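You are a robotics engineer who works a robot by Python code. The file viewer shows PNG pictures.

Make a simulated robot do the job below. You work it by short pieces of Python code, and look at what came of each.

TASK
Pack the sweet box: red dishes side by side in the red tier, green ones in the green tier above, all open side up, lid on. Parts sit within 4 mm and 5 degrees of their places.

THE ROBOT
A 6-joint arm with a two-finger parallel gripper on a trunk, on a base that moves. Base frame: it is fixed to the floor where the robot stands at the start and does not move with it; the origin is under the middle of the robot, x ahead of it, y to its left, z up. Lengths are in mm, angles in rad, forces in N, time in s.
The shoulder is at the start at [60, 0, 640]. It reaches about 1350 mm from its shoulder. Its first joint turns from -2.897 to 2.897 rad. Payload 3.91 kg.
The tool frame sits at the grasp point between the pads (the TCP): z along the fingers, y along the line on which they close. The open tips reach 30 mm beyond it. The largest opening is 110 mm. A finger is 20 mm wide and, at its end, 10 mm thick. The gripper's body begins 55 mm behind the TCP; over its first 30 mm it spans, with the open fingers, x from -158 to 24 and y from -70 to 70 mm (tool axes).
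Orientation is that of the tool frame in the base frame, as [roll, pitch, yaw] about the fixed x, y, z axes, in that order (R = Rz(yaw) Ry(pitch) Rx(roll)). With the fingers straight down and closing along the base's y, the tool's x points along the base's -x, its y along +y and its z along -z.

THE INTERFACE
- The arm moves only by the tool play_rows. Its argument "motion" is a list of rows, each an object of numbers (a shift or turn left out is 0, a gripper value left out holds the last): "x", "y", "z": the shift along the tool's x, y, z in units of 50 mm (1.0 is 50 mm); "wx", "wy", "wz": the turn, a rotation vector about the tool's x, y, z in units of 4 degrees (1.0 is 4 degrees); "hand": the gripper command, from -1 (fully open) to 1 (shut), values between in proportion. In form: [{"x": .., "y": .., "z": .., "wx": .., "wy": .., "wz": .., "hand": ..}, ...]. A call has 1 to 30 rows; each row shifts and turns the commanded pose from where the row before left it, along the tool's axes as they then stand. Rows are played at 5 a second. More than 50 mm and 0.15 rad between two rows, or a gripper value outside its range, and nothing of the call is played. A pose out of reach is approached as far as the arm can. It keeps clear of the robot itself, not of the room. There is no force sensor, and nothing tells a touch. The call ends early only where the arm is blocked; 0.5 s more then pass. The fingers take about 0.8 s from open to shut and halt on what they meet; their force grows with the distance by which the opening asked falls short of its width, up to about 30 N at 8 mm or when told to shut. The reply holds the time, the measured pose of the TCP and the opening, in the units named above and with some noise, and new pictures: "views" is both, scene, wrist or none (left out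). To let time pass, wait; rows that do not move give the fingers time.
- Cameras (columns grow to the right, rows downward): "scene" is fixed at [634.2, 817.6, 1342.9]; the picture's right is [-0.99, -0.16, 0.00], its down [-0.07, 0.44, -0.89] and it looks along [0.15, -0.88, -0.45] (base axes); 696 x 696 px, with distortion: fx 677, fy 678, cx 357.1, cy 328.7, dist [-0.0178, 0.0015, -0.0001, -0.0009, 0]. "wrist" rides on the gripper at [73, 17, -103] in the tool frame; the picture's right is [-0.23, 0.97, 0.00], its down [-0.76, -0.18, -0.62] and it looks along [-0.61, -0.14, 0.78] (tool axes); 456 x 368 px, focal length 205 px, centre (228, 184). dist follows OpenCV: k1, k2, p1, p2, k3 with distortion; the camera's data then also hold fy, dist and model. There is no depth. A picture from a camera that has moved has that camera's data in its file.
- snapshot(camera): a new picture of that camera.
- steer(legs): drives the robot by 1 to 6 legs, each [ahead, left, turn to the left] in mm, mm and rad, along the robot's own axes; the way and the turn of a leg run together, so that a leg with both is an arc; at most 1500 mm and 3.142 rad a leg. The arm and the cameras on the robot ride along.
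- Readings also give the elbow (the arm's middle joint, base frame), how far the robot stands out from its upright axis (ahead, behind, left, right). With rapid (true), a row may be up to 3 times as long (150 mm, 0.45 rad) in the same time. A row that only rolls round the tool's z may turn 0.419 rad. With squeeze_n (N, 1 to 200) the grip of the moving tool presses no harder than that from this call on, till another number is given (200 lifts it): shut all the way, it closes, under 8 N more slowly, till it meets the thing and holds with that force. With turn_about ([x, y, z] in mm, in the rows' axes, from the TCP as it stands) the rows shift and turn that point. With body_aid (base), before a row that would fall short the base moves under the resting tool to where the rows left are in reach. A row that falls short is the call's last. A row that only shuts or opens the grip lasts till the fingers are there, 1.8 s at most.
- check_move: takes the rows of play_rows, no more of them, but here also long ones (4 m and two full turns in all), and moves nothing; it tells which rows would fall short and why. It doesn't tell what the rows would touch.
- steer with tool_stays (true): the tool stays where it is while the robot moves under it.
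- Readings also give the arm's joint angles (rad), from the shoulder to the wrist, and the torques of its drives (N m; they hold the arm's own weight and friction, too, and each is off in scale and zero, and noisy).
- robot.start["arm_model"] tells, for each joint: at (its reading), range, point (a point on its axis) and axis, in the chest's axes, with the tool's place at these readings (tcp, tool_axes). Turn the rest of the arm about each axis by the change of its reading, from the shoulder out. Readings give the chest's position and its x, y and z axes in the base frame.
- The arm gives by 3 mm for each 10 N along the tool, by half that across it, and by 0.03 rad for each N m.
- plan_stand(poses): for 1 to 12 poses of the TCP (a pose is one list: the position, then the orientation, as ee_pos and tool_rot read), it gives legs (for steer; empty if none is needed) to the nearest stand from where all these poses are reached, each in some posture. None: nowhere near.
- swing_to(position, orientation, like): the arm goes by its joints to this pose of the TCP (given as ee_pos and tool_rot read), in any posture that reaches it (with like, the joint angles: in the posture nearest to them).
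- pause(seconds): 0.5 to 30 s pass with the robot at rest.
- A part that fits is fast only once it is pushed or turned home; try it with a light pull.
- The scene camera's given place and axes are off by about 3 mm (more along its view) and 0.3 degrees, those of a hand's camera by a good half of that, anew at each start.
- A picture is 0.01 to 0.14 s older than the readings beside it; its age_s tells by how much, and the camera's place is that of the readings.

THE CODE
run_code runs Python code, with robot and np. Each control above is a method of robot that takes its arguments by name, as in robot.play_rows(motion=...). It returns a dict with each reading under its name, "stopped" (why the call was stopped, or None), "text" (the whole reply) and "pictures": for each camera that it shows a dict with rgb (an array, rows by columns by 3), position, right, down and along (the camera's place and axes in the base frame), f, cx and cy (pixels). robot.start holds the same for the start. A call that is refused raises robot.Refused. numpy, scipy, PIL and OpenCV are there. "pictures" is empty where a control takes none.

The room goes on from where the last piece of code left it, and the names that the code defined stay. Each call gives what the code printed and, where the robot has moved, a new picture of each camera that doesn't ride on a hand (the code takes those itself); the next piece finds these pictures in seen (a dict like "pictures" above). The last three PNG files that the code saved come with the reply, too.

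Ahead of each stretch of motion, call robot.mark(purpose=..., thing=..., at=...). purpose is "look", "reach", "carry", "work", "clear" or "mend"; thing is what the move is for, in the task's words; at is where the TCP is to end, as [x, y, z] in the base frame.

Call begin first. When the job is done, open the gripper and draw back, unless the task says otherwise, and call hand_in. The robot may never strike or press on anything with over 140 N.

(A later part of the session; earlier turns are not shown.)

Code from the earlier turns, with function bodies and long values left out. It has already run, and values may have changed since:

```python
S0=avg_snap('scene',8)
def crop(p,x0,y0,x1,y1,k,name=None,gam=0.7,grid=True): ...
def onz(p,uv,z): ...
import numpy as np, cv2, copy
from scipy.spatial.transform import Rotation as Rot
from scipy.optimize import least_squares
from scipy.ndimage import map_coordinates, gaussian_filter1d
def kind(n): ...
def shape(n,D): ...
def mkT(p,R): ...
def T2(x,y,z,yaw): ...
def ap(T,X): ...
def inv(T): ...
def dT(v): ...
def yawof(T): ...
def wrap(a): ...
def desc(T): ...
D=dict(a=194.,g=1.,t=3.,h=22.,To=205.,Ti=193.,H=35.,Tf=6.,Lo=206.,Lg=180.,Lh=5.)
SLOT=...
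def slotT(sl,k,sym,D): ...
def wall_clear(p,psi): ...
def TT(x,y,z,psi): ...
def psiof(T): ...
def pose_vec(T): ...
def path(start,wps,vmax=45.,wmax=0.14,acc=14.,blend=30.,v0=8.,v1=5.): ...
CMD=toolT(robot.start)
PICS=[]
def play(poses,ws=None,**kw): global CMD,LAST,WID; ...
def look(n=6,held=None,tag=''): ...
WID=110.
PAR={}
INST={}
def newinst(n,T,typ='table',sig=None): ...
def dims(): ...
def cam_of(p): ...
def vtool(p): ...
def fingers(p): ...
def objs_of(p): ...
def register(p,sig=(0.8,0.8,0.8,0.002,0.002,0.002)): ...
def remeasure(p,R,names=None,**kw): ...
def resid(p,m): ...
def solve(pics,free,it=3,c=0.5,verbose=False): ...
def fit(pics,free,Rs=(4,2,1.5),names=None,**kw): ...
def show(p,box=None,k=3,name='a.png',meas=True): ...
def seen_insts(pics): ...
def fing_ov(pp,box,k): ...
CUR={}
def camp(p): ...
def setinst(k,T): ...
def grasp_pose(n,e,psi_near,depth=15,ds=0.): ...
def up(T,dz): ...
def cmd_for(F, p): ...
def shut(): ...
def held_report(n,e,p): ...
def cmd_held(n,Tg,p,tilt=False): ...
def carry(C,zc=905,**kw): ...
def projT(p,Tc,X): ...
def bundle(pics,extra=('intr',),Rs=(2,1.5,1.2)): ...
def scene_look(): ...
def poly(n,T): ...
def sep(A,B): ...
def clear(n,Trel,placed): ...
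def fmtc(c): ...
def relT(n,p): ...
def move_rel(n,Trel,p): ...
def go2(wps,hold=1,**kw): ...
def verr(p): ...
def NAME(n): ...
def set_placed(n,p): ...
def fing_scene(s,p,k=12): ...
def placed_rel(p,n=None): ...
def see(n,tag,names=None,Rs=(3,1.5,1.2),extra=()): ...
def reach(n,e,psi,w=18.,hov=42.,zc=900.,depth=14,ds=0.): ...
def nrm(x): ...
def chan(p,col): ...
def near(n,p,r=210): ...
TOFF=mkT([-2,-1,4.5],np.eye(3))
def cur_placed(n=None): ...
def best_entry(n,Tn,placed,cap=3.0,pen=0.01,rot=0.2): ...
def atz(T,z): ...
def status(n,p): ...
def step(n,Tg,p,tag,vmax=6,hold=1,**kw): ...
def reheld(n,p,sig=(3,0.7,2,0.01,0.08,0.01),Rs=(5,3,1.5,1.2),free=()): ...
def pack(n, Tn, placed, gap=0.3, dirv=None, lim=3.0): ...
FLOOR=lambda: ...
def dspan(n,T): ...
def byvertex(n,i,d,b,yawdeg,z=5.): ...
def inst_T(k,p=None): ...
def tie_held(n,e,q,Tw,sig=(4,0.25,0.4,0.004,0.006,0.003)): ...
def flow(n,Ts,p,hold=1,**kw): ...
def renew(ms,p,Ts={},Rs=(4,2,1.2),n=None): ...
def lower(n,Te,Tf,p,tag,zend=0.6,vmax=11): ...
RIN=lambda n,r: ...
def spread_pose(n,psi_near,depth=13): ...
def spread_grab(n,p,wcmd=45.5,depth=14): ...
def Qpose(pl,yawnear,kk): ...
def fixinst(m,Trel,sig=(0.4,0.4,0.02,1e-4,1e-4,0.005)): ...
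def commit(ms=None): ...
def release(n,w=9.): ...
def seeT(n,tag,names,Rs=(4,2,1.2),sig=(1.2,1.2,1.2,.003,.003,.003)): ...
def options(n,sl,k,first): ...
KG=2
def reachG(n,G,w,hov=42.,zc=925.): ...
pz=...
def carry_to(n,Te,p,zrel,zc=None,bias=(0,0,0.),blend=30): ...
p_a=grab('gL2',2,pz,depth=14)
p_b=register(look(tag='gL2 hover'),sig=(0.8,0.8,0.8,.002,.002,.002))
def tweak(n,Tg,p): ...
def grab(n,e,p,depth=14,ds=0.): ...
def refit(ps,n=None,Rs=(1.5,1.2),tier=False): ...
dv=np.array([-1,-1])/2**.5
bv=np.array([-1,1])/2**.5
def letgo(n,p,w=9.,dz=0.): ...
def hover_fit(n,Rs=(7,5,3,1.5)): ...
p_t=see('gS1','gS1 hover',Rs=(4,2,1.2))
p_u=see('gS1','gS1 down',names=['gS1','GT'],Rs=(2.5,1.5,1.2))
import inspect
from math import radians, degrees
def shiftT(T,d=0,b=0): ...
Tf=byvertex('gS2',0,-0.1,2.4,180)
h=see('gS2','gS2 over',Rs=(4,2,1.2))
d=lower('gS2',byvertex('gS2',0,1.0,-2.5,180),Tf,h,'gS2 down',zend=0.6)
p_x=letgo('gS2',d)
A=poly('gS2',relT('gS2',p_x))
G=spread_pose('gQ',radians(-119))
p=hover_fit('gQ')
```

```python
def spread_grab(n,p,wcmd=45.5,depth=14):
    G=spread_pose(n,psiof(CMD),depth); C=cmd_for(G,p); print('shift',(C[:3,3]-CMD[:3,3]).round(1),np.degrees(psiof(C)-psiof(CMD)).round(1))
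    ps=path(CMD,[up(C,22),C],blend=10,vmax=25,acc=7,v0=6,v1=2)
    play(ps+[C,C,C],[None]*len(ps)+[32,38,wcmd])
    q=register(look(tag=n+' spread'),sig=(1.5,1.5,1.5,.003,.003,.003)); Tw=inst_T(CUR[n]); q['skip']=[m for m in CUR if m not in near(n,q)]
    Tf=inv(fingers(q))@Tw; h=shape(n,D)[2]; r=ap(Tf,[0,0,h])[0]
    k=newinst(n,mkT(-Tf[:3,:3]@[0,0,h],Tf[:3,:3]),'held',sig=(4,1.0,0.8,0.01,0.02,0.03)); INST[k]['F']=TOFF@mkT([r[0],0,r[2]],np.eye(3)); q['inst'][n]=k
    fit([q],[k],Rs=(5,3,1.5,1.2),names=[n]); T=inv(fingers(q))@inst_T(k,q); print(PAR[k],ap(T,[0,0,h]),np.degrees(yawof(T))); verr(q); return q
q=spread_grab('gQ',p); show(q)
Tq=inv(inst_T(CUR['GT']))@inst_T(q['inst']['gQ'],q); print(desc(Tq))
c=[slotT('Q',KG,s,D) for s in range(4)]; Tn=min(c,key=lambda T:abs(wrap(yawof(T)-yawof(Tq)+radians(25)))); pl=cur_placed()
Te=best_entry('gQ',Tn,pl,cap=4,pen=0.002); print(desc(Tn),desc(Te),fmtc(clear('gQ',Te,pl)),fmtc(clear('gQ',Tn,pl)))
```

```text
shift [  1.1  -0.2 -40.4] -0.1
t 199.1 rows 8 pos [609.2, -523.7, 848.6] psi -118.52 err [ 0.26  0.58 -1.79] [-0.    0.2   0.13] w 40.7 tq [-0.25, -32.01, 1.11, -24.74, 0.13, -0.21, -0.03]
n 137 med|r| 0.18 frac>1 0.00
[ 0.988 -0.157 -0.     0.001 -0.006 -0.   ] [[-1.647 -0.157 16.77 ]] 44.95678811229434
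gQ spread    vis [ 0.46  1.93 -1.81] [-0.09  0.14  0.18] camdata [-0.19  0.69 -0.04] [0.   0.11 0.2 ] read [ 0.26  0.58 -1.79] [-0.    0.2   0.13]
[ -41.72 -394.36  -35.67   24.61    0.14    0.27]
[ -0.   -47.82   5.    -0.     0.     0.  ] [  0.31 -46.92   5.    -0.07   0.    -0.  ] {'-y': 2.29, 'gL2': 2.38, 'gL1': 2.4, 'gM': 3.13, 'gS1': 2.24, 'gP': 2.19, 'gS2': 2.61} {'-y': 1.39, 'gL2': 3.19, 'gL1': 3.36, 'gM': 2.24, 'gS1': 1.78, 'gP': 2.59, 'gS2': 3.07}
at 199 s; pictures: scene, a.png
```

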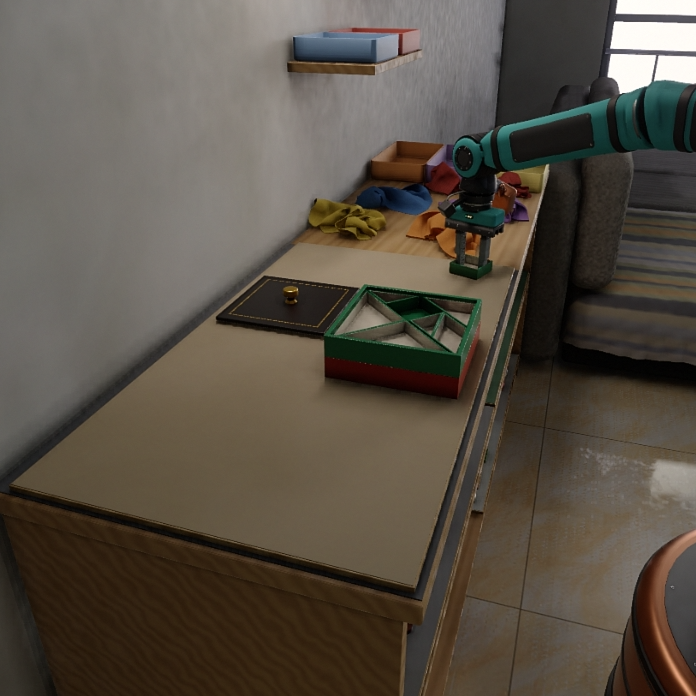

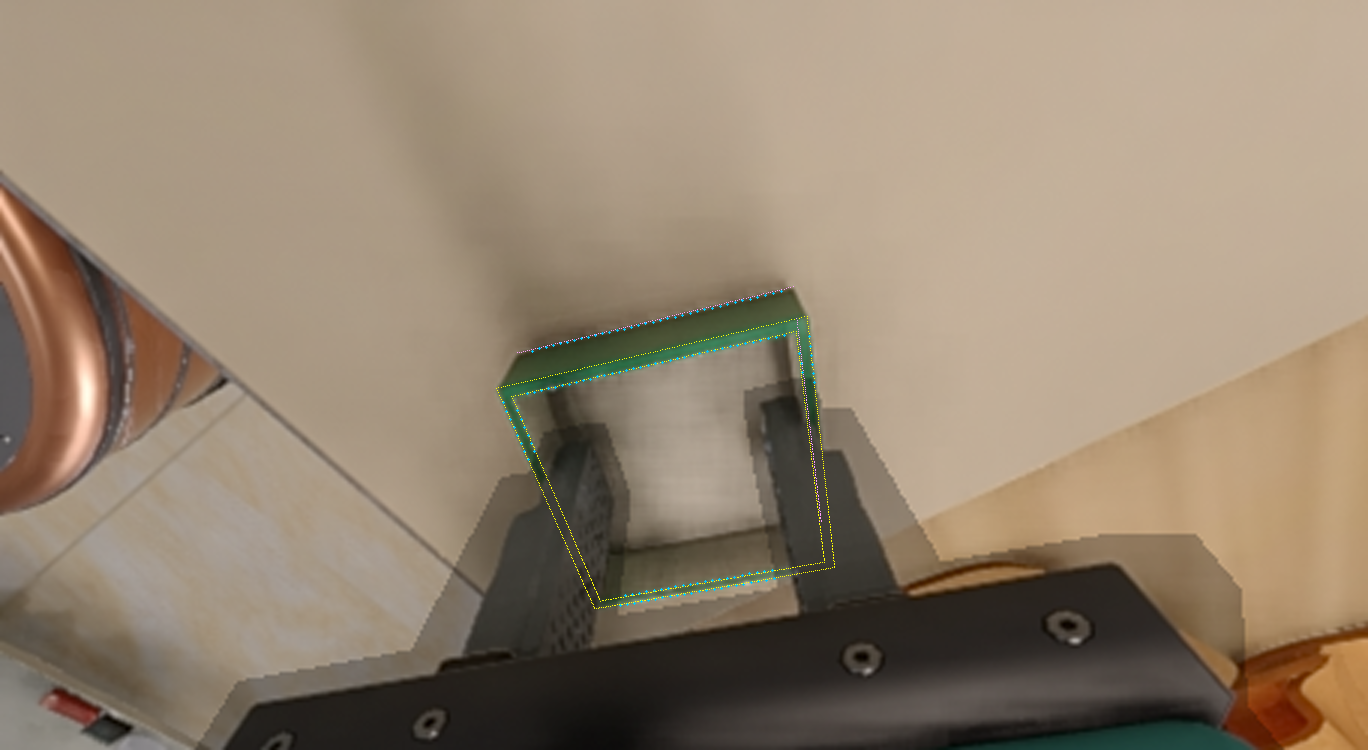

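```python
carry_to('gQ',Te,q,D['H']+4,zc=936,bias=(-0.8,2.5,-1))
h=see('gQ','gQ over',Rs=(4,2,1.2)); refit([h],'gQ'); status('gQ',h); verr(h); show(h)
```

```text
lowest over the box 19.9
t 202.4 rows 15 pos [701.0, -186.8, 920.3] psi -142.93 err [-0.69  0.5  -0.85] [0.36 0.13 0.17] w 40.7 tq [0.08, -25.73, 0.76, -25.33, 0.24, -0.03, -0.06]
n 1323 med|r| 0.17 frac>1 0.01
gQ over rel [  0.02 -48.09  34.92   0.24   0.29   0.46] {'-y': 1.12, 'gL2': 3.23, 'gL1': 3.68, 'gM': 1.93, 'gS1': 1.44, 'gP': 2.93, 'gS2': 3.15} pic [-1.293  1.364 -0.876 -0.002 -0.     0.001] sd [0.082 0.102 0.096]
n 1329 med|r| 0.14 frac>1 0.02
   gL2 [64.12  1.72  6.24 89.82] {'+x': 0.37, '+y': 0.62, '-y': 3.87, 'gL1': -0.1, 'gS1': 1.67, 'gS2': 4.29}
   gL1 [  1.81  64.39   6.27 179.84] {'+x': 0.35, '-x': 4.14, '+y': 0.15, 'gL2': -0.1, 'gP': 3.27, 'gS2': 3.77}
   gM [-64.4  -63.89   6.1  179.77] {'-x': 0.27, '-y': 0.66, 'gS1': 6.02, 'gP': 2.25, 'gS2': 3.02}
   gS1 [ 48.82 -78.91   6.15 -90.03] {'+x': 1.25, '-y': 1.79, 'gL2': 1.67, 'gM': 6.02}
   gP [-71.46  23.98   6.18   0.32] {'-x': 0.9, '+y': 2.31, 'gL1': 3.27, 'gM': 2.25, 'gS2': -0.25}
   gS2 [ -33.2     0.68    6.18 -179.99] {'gL2': 4.29, 'gL1': 3.77, 'gM': 3.02, 'gP': -0.25}
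gQ [ -0.01 -48.03  34.88   0.22   0.24   0.45] {'-y': 1.18, 'gL2': 3.14, 'gL1': 3.74, 'gM': 1.99, 'gS1': 1.59, 'gP': 2.87, 'gS2': 3.15}
gQ over      vis [-1.19  1.51 -2.4 ] [ 0.29 -0.09  0.12] camdata [-0.95 -0.77  0.29] [ 0.38 -0.    0.21] read [-0.69  0.5  -0.85] [0.36 0.13 0.17]
at 202 s; pictures: scene, a.png
```

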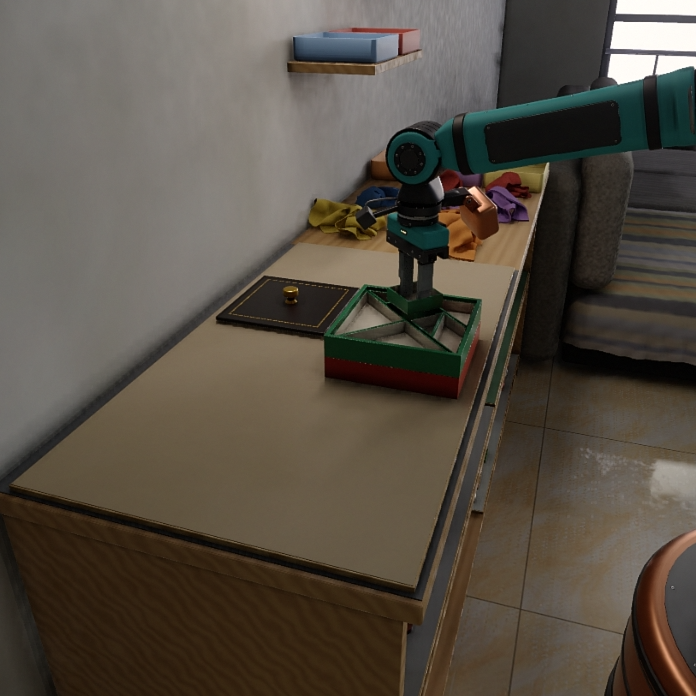

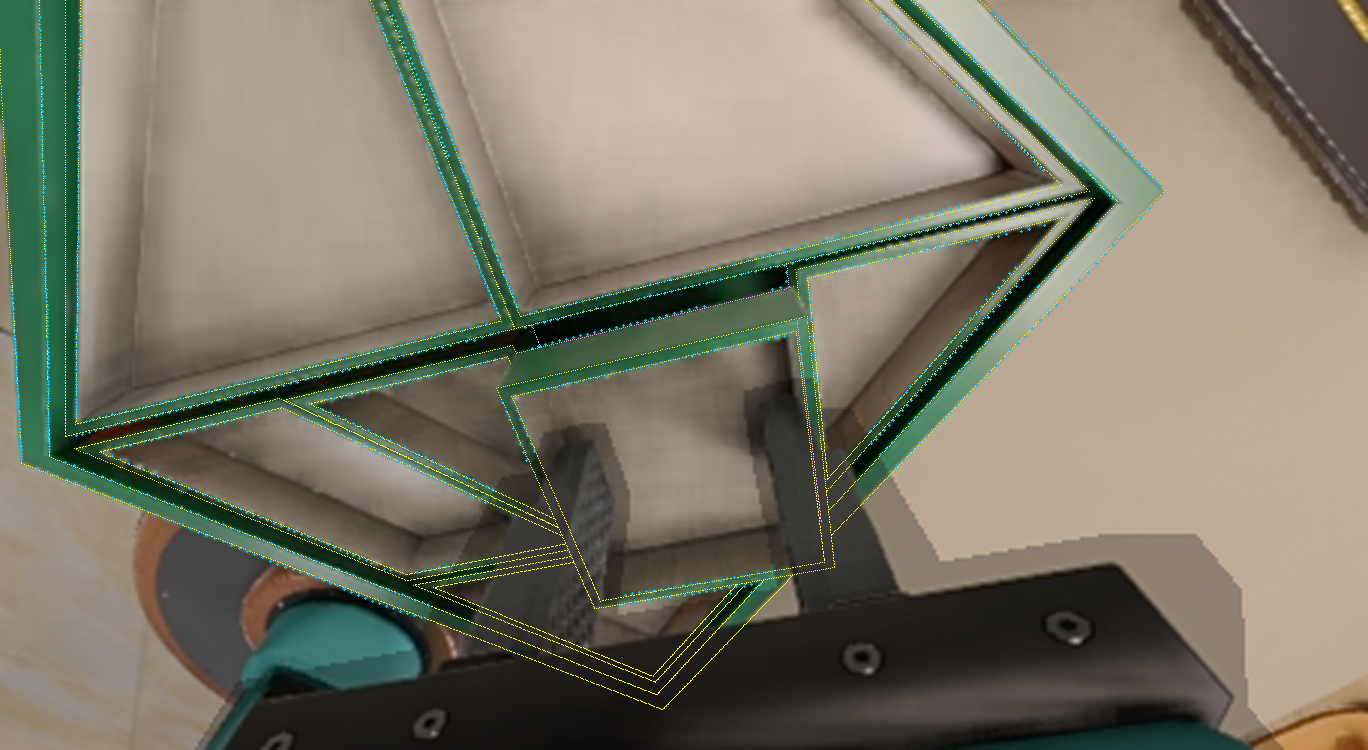

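```python
Te=best_entry('gQ',Tn,cur_placed(),cap=4,pen=0.002); print(desc(Te))
flow('gQ',[atz(Te,33.6),atz(Te,29.6)],h,blend=1.0,vmax=4,v0=2)
h2=see('gQ','gQ dip',Rs=(2.5,1.5,1.2)); verr(h2)
cl=clear('gQ',relT('gQ',h2),placed_rel(h2,'gQ')); print(min(cl.values()))
if min(cl.values())>1.3:
    T=relT('gQ',h2); Tm=Te.copy()
    d=lower('gQ',Te,Te,h2,'gQ down',zend=0.6,vmax=8); show(d)
else: show(h2)
```

```text
[  0.29 -46.95   5.    -0.03   0.    -0.  ]
t 203.4 rows 4 pos [701.5, -185.9, 915.7] psi -143.50 err [-0.64  0.39 -0.17] [0.04 0.1  0.21] w 40.7 tq [0.13, -25.87, 0.85, -25.6, 0.2, -0.08, -0.09]
n 1355 med|r| 0.17 frac>1 0.03
gQ dip rel [ -0.17 -46.78  30.38  -0.27   0.32   0.39] {'-y': 2.43, 'gL2': 2.56, 'gL1': 2.57, 'gM': 2.99, 'gS1': 2.59, 'gP': 1.6, 'gS2': 2.11} pic [-0.926 -0.171 -1.035 -0.001 -0.     0.003] sd [0.072 0.096 0.092]
gQ dip       vis [-1.58  1.7  -1.63] [ 0.06 -0.02  0.19] camdata [-1.77  1.03  1.18] [-0.02  0.02  0.23] read [-0.64  0.39 -0.17] [0.04 0.1  0.21]
1.597607274444158
t 204.7 rows 6 pos [701.6, -187.4, 894.1] psi -143.50 err [-0.95 -0.86  1.8 ] [-0.2   0.19  0.28] w 40.7 tq [-0.51, -25.68, 0.97, -25.36, 0.15, -0.06, 0.01]
n 1275 med|r| 0.16 frac>1 0.06
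gQ down rel [  1.18 -47.62   7.4   -0.28   0.22   0.25] {'-y': 1.59, 'gL2': 2.19, 'gL1': 2.87, 'gM': 3.35, 'gS1': 1.03, 'gP': 3.18, 'gS2': 3.65} pic [-0.624  0.263 -0.084 -0.    -0.003  0.001] sd [0.043 0.068 0.076]
gQ down      vis [-0.87  0.82 -1.02] [-0.19  0.1   0.07] camdata [-1.36 -0.29  0.84] [-0.16  0.09  0.25] read [-0.95 -0.86  1.8 ] [-0.2   0.19  0.28]
at 205 s; pictures: scene, a.png
```

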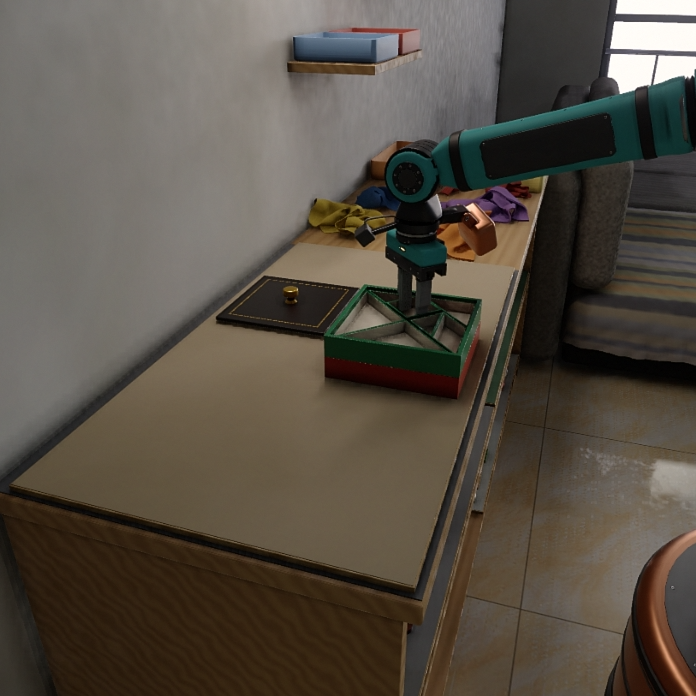

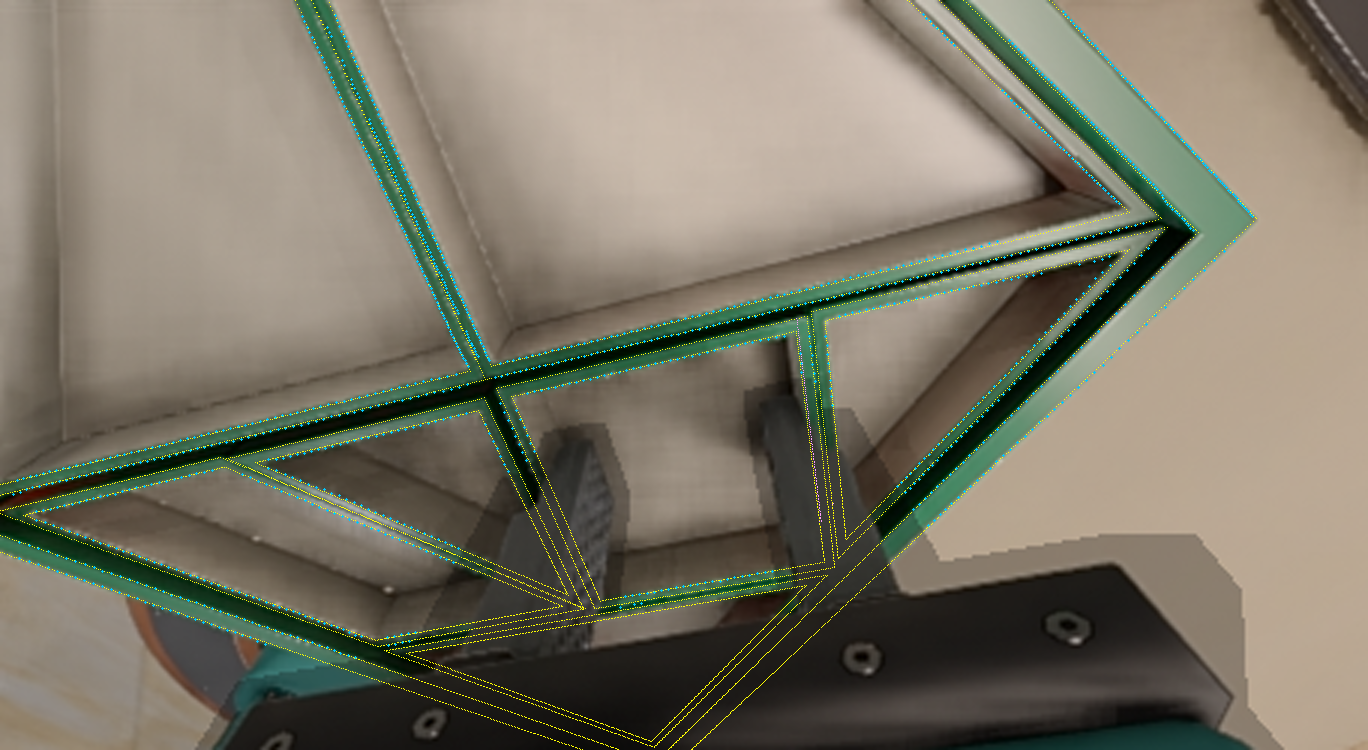

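```python
p_y=letgo('gQ',d,dz=-1.0); refit([p_y]); status(None,p_y); show(p_y)
slots={'gL2':None}
for m,T in placed_rel(p_y,None).items():
    best=None
    for sl in SLOT:
        if SLOT[sl][0]!=kind(m): continue
        for s in range(4):
            try: Tn_=slotT(sl,KG,s,D)
            except Exception: continue
            e=np.linalg.norm(T[:2,3]-Tn_[:2,3])+abs(degrees(wrap(yawof(T)-yawof(Tn_))))
            if best is None or e<best[0]: best=(e,sl,np.linalg.norm(T[:2,3]-Tn_[:2,3]),degrees(wrap(yawof(T)-yawof(Tn_))))
    print(m,best[1],round(best[2],2),round(best[3],2))
```

```text
t 205.4 rows 1 pos [703.1, -187.3, 891.7] psi -143.50 err [ 0.55 -0.76  0.4 ] [-0.2   0.1   0.21] w 40.7 tq [-0.42, -25.63, 0.98, -25.11, 0.19, -0.07, -0.03]
t 206.4 rows 2 pos [703.3, -186.9, 891.8] psi -143.45 err [ 0.75 -0.36  0.5 ] [-0.14  0.23 -0.26] w 29.7 tq [0.12, -25.6, 0.8, -24.94, 0.23, -0.09, -0.08]
n 1254 med|r| 0.18 frac>1 0.10
n 65 med|r| 0.11 frac>1 0.00
n 1317 med|r| 0.16 frac>1 0.06
gQ free [  1.38 -46.95   6.15  -0.34  -0.03  -0.06] moved [0.2  0.67] {'-y': 2.25, 'gL2': 1.54, 'gL1': 2.19, 'gM': 3.92, 'gS1': 1.32, 'gP': 3.01, 'gS2': 3.29} (np.float64(-0.93), np.float64(65.38))
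n 1321 med|r| 0.15 frac>1 0.07
   gL2 [64.16  1.69  6.24 89.87] {'+x': 0.41, '+y': 0.62, '-y': 3.87, 'gL1': -0.18, 'gS1': 1.91, 'gS2': 4.43, 'gQ': 1.64}
   gL1 [  1.7   64.15   6.27 179.95] {'+x': 0.52, '-x': 3.97, '+y': 0.56, 'gL2': -0.18, 'gP': 3.19, 'gS2': 3.89, 'gQ': 2.11}
   gM [-64.4  -63.85   6.1  179.78] {'-x': 0.27, '-y': 0.71, 'gS1': 5.86, 'gP': 2.01, 'gS2': 2.7, 'gQ': 3.87}
   gS1 [ 48.68 -78.94   6.15 -90.08] {'+x': 1.4, '-y': 1.72, 'gL2': 1.91, 'gM': 5.86, 'gQ': 1.17}
   gP [-71.68  23.89   6.18   0.34] {'-x': 0.67, '+y': 2.4, 'gL1': 3.19, 'gM': 2.01, 'gS2': -0.02, 'gQ': 3.31}
   gS2 [ -33.2     0.25    6.18 -179.94] {'gL2': 4.43, 'gL1': 3.89, 'gM': 2.7, 'gP': -0.02, 'gQ': 3.16}
   gQ [  1.44 -47.11   6.15  -0.24] {'-y': 2.1, 'gL2': 1.64, 'gL1': 2.11, 'gM': 3.87, 'gS1': 1.17, 'gP': 3.31, 'gS2': 3.16}
gL2 L2 1.74 -0.13
gL1 L1 1.74 -0.05
gM M 0.65 -0.22
gS1 Sa 1.15 -0.08
gP P 0.05 0.34
gS2 Sb 1.34 0.06
gQ Q 1.6 -0.24
at 206 s; pictures: scene, a.png
```

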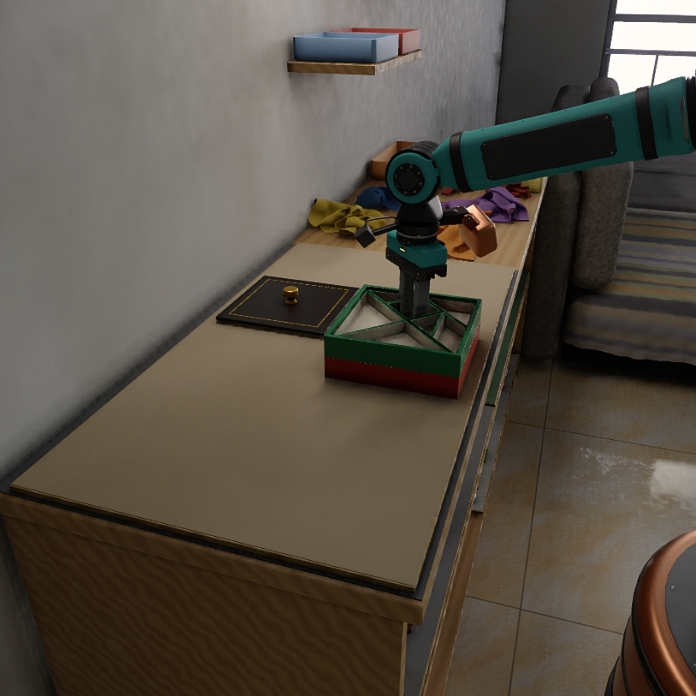

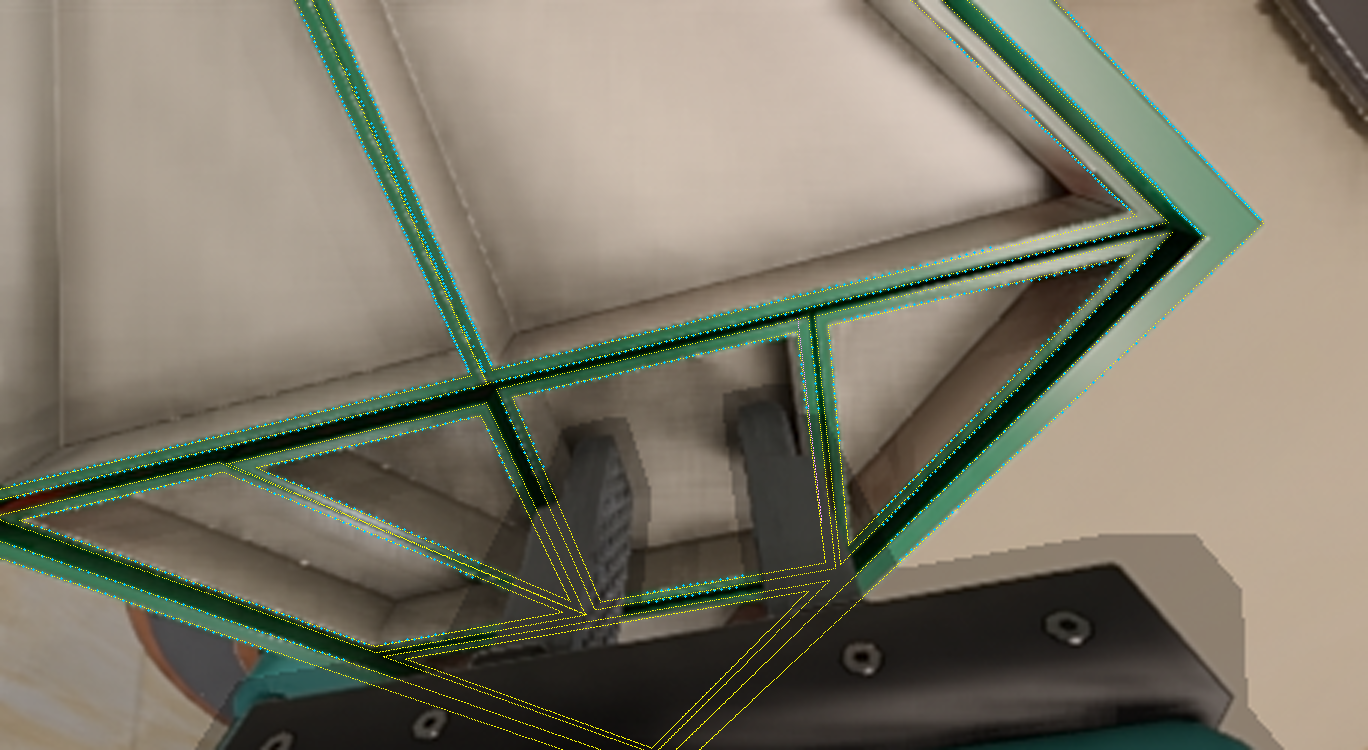

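```python
commit()
print(D); print(shape('lid',D))
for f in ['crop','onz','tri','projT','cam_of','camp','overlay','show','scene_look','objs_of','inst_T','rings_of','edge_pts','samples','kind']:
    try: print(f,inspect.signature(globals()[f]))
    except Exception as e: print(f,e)
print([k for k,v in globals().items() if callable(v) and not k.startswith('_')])
S=robot.snapshot(camera='scene')['pictures']['scene']
crop(S,205,262,375,347,8,'a.png',True)
from PIL import Image
ims=[x['rgb'] for x in (pz,p_a,p_b,p_t,p_u,p_y)]
Image.fromarray(np.vstack([np.hstack(ims[:3]),np.hstack(ims[3:])]).astype('uint8')).save('b.png')
```

```text
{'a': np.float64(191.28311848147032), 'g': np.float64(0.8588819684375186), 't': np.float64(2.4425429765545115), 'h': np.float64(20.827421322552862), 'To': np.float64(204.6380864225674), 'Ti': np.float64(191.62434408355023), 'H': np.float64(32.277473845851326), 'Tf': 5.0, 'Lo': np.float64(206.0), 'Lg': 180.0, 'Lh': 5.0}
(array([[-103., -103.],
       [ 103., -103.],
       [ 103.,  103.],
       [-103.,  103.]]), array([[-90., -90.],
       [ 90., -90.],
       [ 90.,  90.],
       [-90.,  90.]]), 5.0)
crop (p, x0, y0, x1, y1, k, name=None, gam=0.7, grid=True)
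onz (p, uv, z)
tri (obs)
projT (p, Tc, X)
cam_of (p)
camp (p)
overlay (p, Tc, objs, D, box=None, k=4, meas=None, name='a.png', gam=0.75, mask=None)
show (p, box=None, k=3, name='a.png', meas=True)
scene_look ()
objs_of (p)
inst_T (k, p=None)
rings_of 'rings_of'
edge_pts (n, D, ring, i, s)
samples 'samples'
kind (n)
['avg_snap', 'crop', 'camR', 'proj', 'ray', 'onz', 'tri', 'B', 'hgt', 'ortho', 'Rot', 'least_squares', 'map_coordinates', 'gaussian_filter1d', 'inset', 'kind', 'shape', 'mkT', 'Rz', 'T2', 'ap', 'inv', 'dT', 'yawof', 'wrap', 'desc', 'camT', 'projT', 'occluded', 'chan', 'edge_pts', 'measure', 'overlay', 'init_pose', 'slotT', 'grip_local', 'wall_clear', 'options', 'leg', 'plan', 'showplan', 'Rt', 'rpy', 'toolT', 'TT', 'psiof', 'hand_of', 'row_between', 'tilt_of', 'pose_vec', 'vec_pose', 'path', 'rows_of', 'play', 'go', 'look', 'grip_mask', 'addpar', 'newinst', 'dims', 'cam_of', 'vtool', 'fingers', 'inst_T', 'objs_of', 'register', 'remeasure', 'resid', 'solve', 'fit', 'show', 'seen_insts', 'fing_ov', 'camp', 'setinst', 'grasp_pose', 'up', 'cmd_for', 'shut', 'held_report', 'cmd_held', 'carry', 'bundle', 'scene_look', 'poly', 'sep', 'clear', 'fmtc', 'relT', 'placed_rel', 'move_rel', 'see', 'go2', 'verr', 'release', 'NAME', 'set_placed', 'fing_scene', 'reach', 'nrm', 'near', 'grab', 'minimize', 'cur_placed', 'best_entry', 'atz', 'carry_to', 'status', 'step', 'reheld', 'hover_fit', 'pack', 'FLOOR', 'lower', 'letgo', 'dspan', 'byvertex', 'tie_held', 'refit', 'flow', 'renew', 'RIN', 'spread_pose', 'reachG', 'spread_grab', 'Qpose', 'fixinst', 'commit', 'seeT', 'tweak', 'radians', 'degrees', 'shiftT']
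at 206 s; pictures: a.png, b.png
```

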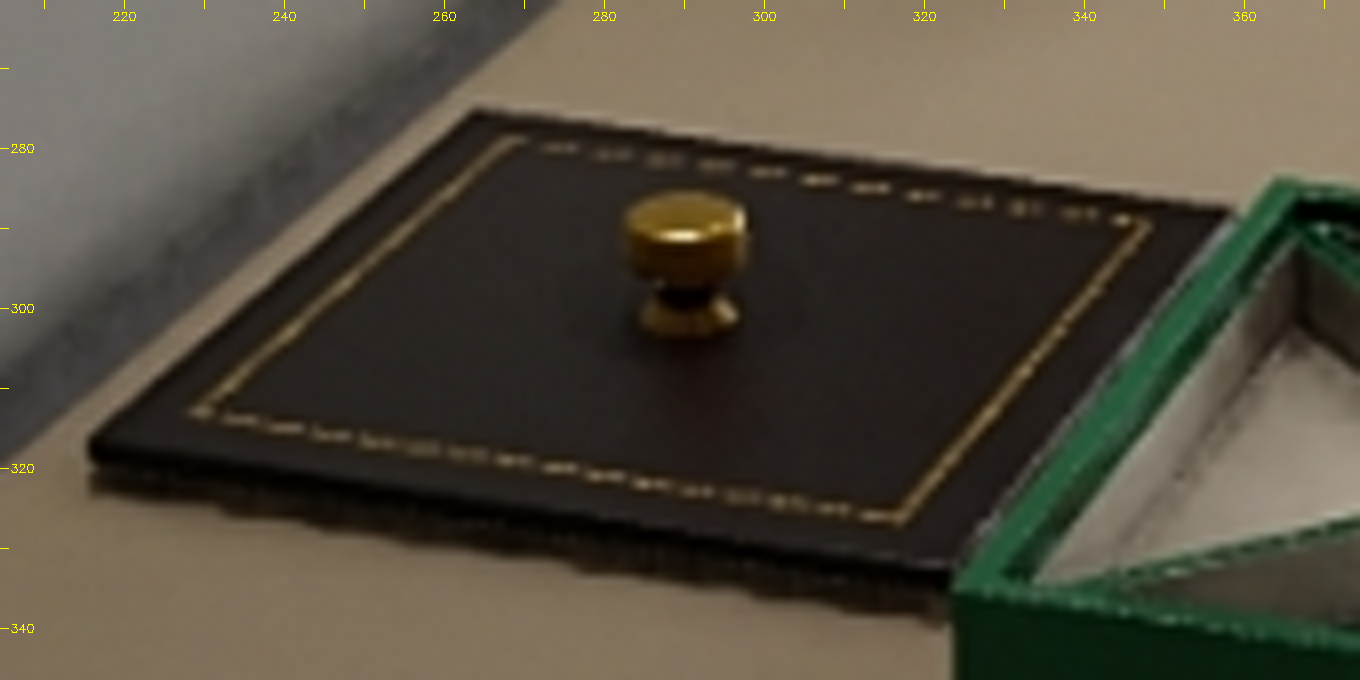

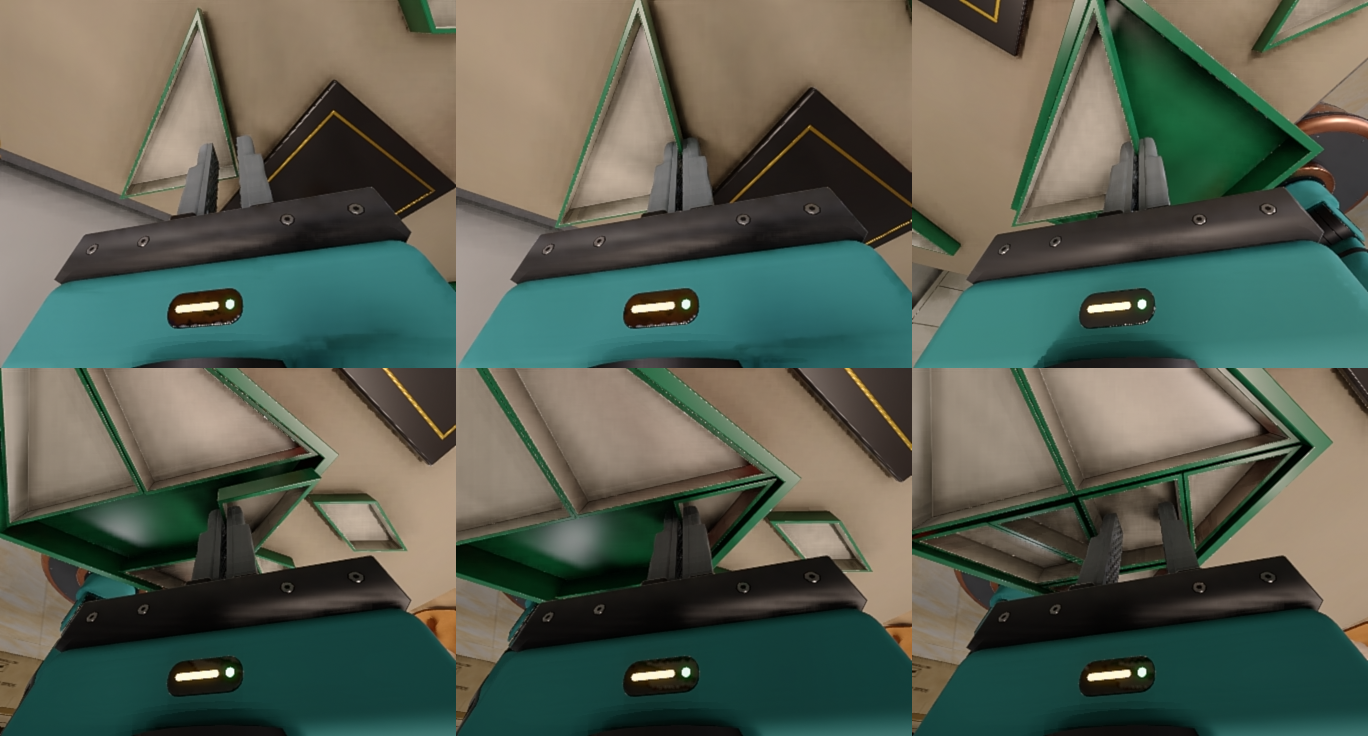

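```python
def gold_meas(p,Tc,T,Lg,R=4,step=3.0,thr=18):
    im=p['rgb'].astype(float); g=(im[...,0]+im[...,1])/2-im[...,2]; lum=im.mean(2); H,W=g.shape
    m=p.get('mask'); out=[]
    c=np.array([[-1,-1],[1,-1],[1,1],[-1,1]])*Lg/2
    for i in range(4):
        a,b=c[i],c[(i+1)%4]; n=int(Lg/step)
        for s in (np.arange(n)+.5)/n:
            if s<0.03 or s>0.97: continue
            X=ap(T,[[*(a+(b-a)*s),0],[*(a+(b-a)*(s+0.01)),0]])
            if ((X[0]-Tc[:3,3])@Tc[:3,2])<25: continue
            u=projT(p,Tc,X); t=u[1]-u[0]; t/=np.linalg.norm(t); nn=np.array([-t[1],t[0]])
            sc=np.linalg.norm(X[0]-Tc[:3,3]); wpx=max(2.5,2.6*p['f']/sc+1.5)
            ks=np.arange(-R-wpx,R+wpx+.01,.25); P=u[0]+ks[:,None]*nn
            if P.min()<2 or P[:,0].max()>W-3 or P[:,1].max()>H-3: continue
            if m is not None and m[P[:,1].round().astype(int),P[:,0].round().astype(int)].any(): continue
            v=np.mean([map_coordinates(g,[P[:,1]+dt*t[1],P[:,0]+dt*t[0]],order=1) for dt in(-1,0,1)],0)
            v=gaussian_filter1d(v,2); ok=np.abs(ks)<=R; j=np.argmax(np.where(ok,v,-1e9)); w=int(wpx/.25)
            lo,hi=max(j-w,0),min(j+w,len(v)-1); base=max(v[lo],v[hi])
            if v[j]-base<thr: continue
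            ww=np.clip(v[lo:hi+1]-(base+0.3*(v[j]-base)),0,None); k0=(ww*ks[lo:hi+1]).sum()/ww.sum()
            out.append((i,s,u[0]+k0*nn,nn))
    return out
def gold_res(p,Tc,T,Lg,ms):
    c=np.array([[-1,-1],[1,-1],[1,1],[-1,1]])*Lg/2
    I=np.array([m[0] for m in ms]); s=np.array([m[1] for m in ms])[:,None]; U=np.array([m[2] for m in ms])
    a,b=c[I],c[(I+1)%4]; X0=ap(T,np.c_[a+(b-a)*s,np.zeros(len(s))]); X1=ap(T,np.c_[a+(b-a)*(s+.01),np.zeros(len(s))])
    u0,u1=projT(p,Tc,X0),projT(p,Tc,X1); t=u1-u0; t/=np.linalg.norm(t,axis=1)[:,None]
    return (U-u0)[:,0]*-t[:,1]+(U-u0)[:,1]*t[:,0]
Sc=camp(S0); 
cs=onz(Sc,np.array([[229,313],[268.5,278.5],[348,289.5],[317,326.3]]),821.); print(cs.round(1),cs.mean(0),np.linalg.norm(cs-np.roll(cs,1,0),axis=1))
e=cs[0]-cs[3]+cs[1]-cs[2]; yaw=np.arctan2(e[1],e[0]); print(degrees(yaw))
x=np.array([*cs.mean(0),yaw,175.])
S1=scene_look(); 
cand=[q for q in PICS if 'key' in q and 'mask' in q]
print(len(PICS),len(cand))
for R in (5,3,2):
    T=T2(*x[:4]); obs=[(S1,cam_of(S0),gold_meas(S1,cam_of(S0),T,x[4],R=min(R,2.5),thr=6))]
    for q in cand:
        ms_=gold_meas(q,cam_of(q),T,x[4],R=R*1.3,thr=30)
        if len(ms_)>25: obs.append((q,cam_of(q),ms_))
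    f=lambda x: np.concatenate([gold_res(q,Tc,T2(*x[:4]),x[4],m)*(2 if q is S1 else 1) for q,Tc,m in obs])
    r=least_squares(f,x,loss='soft_l1',f_scale=.7,x_scale=[1,1,1,.01,1]); x=r.x
    print(x.round(3),degrees(x[3]),len(obs),np.median(np.abs(r.fun)))
for q,Tc,m in obs: rr=gold_res(q,Tc,T2(*x[:4]),x[4],m); print(q.get('tag'),len(m),np.median(np.abs(rr)).round(2))
LIDX=x.copy()
```

```text
[[1031.6 -221.3  821. ]
 [1006.5 -387.8  821. ]
 [ 840.7 -361.   821. ]
 [ 865.7 -196.4  821. ]] [ 936.103 -291.615  821.   ] [167.801 168.307 167.912 166.473]
-8.86738222175189
93 92
[ 936.632 -293.651  819.057   -0.155  168.149] -8.880195289970997 7 0.5981814043399812
[ 936.994 -293.834  818.972   -0.148  167.897] -8.467510270949374 6 0.5165635483245266
[ 937.065 -293.964  819.058   -0.15   167.812] -8.573334827895026 5 0.44463182590265793
None 153 0.13
rM hover 26 1.54
hover gL2 76 0.61
gL2 shut 69 0.5
hover gP 26 0.97
at 206 s; pictures: none, as the robot has not moved
```

```python
print(desc(inst_T(CUR['GT'])), degrees(psiof(CMD)))
kn=onz(camp(S0),np.array([[290.2,288.3]]),845.); print(kn)
psiL=psiof(CMD); G=TT(937,-294,854,psiL); print('wall',wall_clear(G[:3,3],psiL))
H=up(G,38)
robot.mark(purpose='reach',thing='lid',at=[937,-294,854])
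A=CMD.copy(); mid=TT(*(A[:2,3]+0.72*(H[:2,3]-A[:2,3])),928,psiL)
ps=path(CMD,[atz(A,928),mid,up(H,10),H],blend=22)
for q_ in ps: print(q_[:3,3].round(1),relT if False else ap(inv(inst_T(CUR['GT'])),q_[:3,3])[0].round(0))
f=np.clip((np.arange(len(ps))-3)/(len(ps)-6),0,1)
play(ps,list(WID+(48-WID)*f))
pl1=register(look(tag='hover lid'),sig=(1.0,1.0,1.0,.003,.003,.003))
Image.fromarray(pl1['rgb'].astype('uint8')).resize((1368,1104),Image.BICUBIC).save('a.png')
```

```text
[ 705.74 -139.34  846.23   -8.17    0.04    0.05] -143.30533651886861
[[ 936.893 -293.792  845.   ]]
wall 46.25858311107845
[ 702.6 -186.5  899.2] [  4. -47.  53.]
[ 705.1 -187.7  920.4] [  6. -48.  74.]
[ 735.3 -201.5  928. ] [ 38. -57.  82.]
[ 775.7 -220.   928. ] [ 81. -70.  82.]
[ 816.  -238.6  928. ] [123. -83.  82.]
[ 856.4 -257.1  927.9] [166. -95.  82.]
[ 895.6 -275.   918.4] [ 207. -107.   72.]
[ 923.5 -287.8  907.2] [ 237. -116.   61.]
[ 937.  -294.   896.9] [ 251. -120.   51.]
[ 937. -294.  892.] [ 251. -120.   46.]
t 209.0 rows 10 pos [935.5, -292.9, 893.4] psi -143.39 err [-1.5  1.1  1.4] [-0.08  0.11 -0.2 ] w 48.3 tq [-0.27, -42.26, 1.09, -25.35, 0.16, -0.07, -0.01]
at 209 s; pictures: scene, a.png
```

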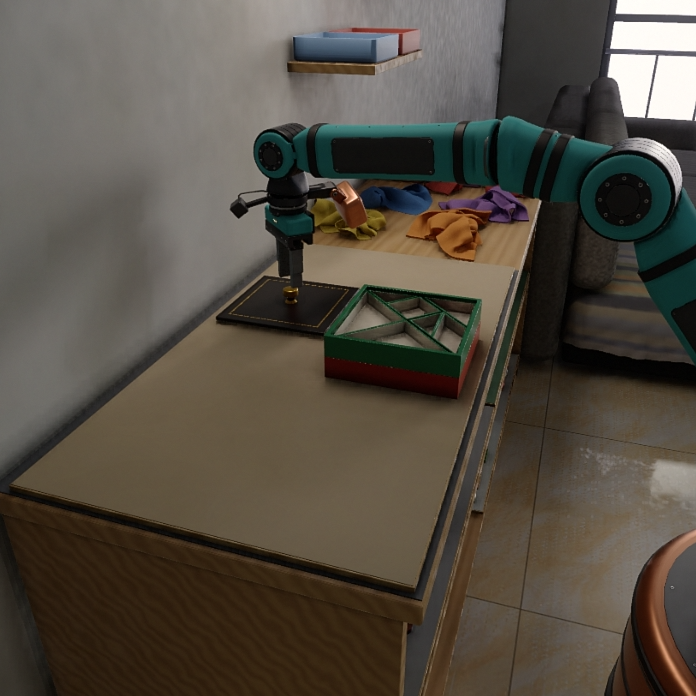

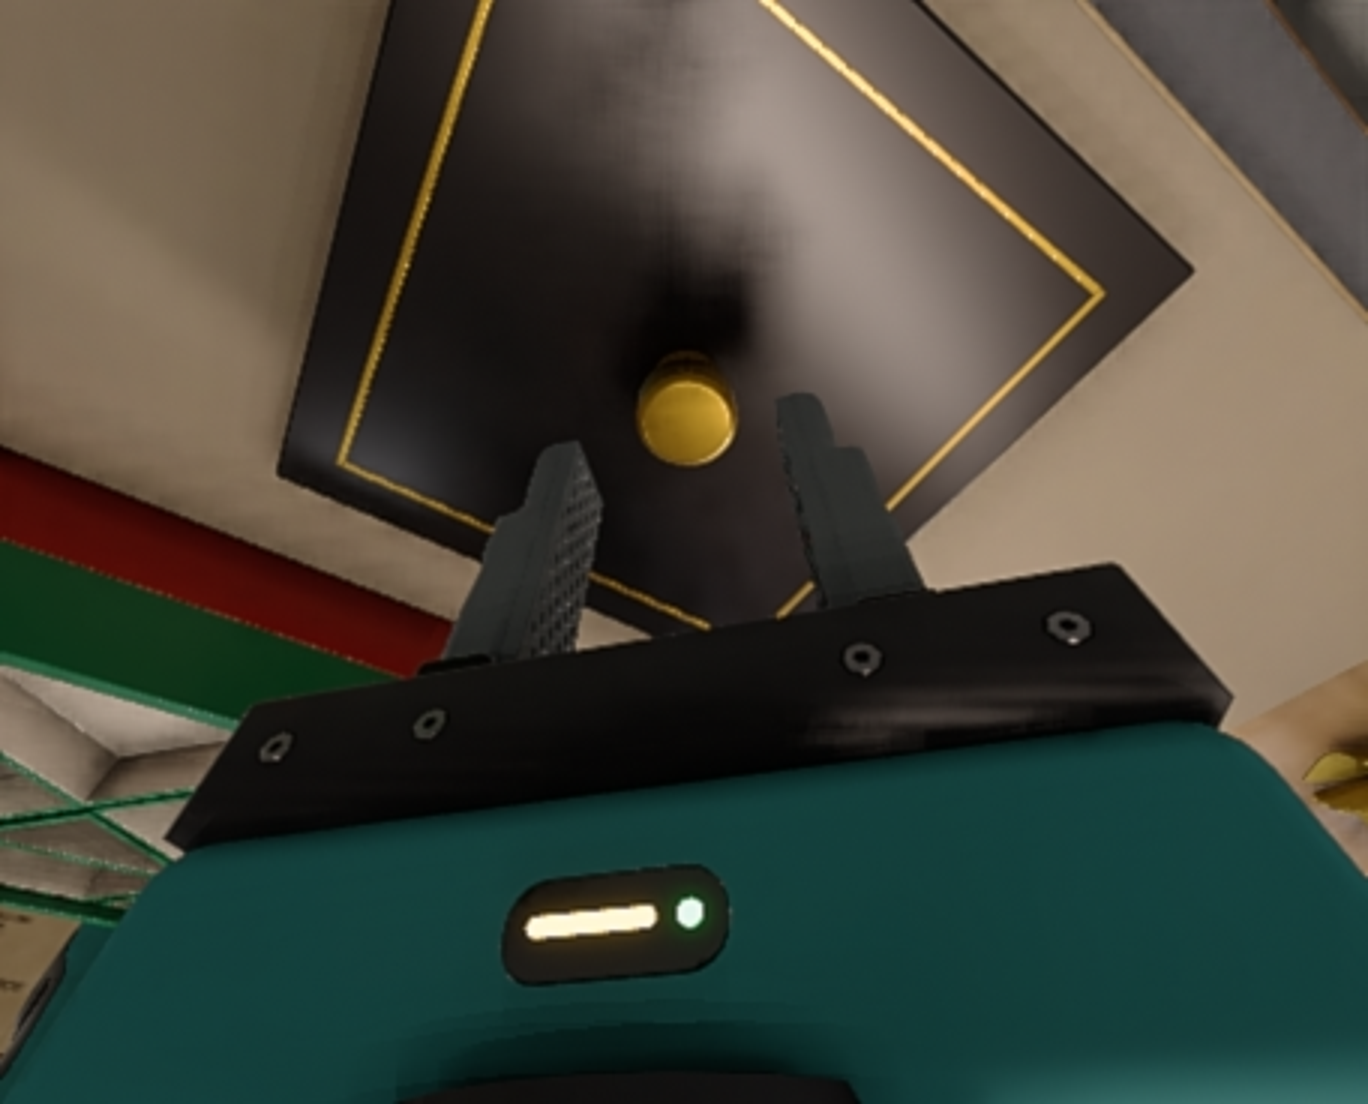

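```python
def outer_meas(p,Tc,T,Lo,R=3,step=3.,thr=15,sides=range(4),z=0.):
    im=p['rgb'].astype(float); g=im.mean(2); H,W=g.shape; m=p.get('mask'); out=[]
    c=np.array([[-1,-1],[1,-1],[1,1],[-1,1]])*Lo/2
    for i in sides:
        a,b=c[i],c[(i+1)%4]; n=int(Lo/step)
        for s in (np.arange(n)+.5)/n:
            if s<0.03 or s>0.97: continue
            X=ap(T,[[*(a+(b-a)*s),z],[*(a+(b-a)*(s+0.01)),z],[*((a+(b-a)*s)*1.02),z]])
            if ((X[0]-Tc[:3,3])@Tc[:3,2])<25: continue
            u=projT(p,Tc,X); t=u[1]-u[0]; t/=np.linalg.norm(t); nn=np.array([-t[1],t[0]]); nn*=np.sign(nn@(u[2]-u[0]))
            ks=np.arange(-R-2,R+2.01,.25); P=u[0]+ks[:,None]*nn
            if P.min()<2 or P[:,0].max()>W-3 or P[:,1].max()>H-3: continue
            if m is not None and m[P[:,1].round().astype(int),P[:,0].round().astype(int)].any(): continue
            v=np.mean([map_coordinates(g,[P[:,1]+dt*t[1],P[:,0]+dt*t[0]],order=1) for dt in(-1,0,1)],0)
            dv_=gaussian_filter1d(v,2.5,order=1)*4; j=np.argmax(np.where(np.abs(ks)<=R,dv_,-1e9))
            if dv_[j]<thr: continue
            k0=ks[j]+.25*.5*(dv_[j-1]-dv_[j+1])/(dv_[j-1]-2*dv_[j]+dv_[j+1]-1e-9)
            out.append((i,s,u[0]+k0*nn,nn))
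    return out
def T6(x): return mkT(np.array(x[:3]),Rot.from_euler('xyz',[x[4],x[5],x[3]]).as_matrix())
def lidfit(p,Tc,x0,Lg,sig,Rs=(6,3,2),thr=25,ms=None):
    x=np.array(x0,float); x0=x.copy(); sig=np.array(sig)
    for R in Rs:
        m=gold_meas(p,Tc,T6(x),Lg,R=R,thr=thr)
        r=least_squares(lambda x: np.r_[gold_res(p,Tc,T6(x),Lg,m)/0.4,(x-x0)/sig],x,loss='soft_l1',x_scale=[1,1,1,.01,.01,.01]); x=r.x
    sd=np.sqrt(np.diag(np.linalg.inv(r.jac.T@r.jac)))
    print('lid',x[:3].round(2),np.degrees(x[3:]).round(2),'n',np.bincount([k[0] for k in m],minlength=4),'med',np.median(np.abs(r.fun[:-6])*.4).round(2),'sd',sd[:3].round(2),np.degrees(sd[3:]).round(2)); return x,m
Tc=cam_of(pl1); x,m=lidfit(pl1,Tc,[*LIDX[:4],0,0],167.8,[5,5,5,.03,.01,.01])
mo=outer_meas(pl1,Tc,T6(x),205,R=4)
r=least_squares(lambda v: gold_res(pl1,Tc,T6(x)@T2(v[1],v[2],0,0),v[0],mo),[205,0,0],loss='soft_l1',f_scale=.3); print(r.x,len(mo),np.median(np.abs(r.fun)))
print('in finger frame',desc(inv(fingers(pl1))@T6(x)), 'fingers',pose_vec(fingers(pl1))); verr(pl1)
# knob
q_=camp(pl1)
for z in (842,844,846,848):
    kk=onz(q_,np.array([[687/3-.33,421/3-.33],[638/3-.33,421/3-.33],[738/3-.33,412/3-.33]]),z); print(z,ap(inv(T6(x)),kk[0])[0].round(1),np.linalg.norm(kk[1]-kk[2]).round(1))
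xl1=x.copy()
SL0=scene_look(); crop(SL0,310,270,500,405,7,'a.png',grid=False)
crop(pl1,195,105,265,170,14,'b.png',grid=True)
```

```text
lid [ 935.58 -291.36  819.17] [-8.51  0.1   0.09] n [21 34 42 16] med 0.06 sd [0.05 0.09 0.11] [0.05 0.21 0.16]
[202.556   0.517   0.313] 123 0.07323288166566855
in finger frame [-0.31  0.86 72.87 45.15  0.15  0.21] fingers [ 935.102 -290.539  892.038   -2.502    0.001   -0.003   -0.   ]
hover lid    vis [-1.9   3.46  0.04] [-0.06  0.04 -0.17] camdata [-3.02  2.61  1.81] [ 0.04  0.02 -0.14] read [-1.5  1.1  1.4] [-0.08  0.11 -0.2 ]
842 [-0.7 -0.6 22.8] 27.9
844 [ 0.1 -0.  24.8] 27.5
846 [ 0.9  0.5 26.8] 27.1
848 [ 1.8  1.  28.8] 26.8
at 209 s; pictures: a.png, b.png
```

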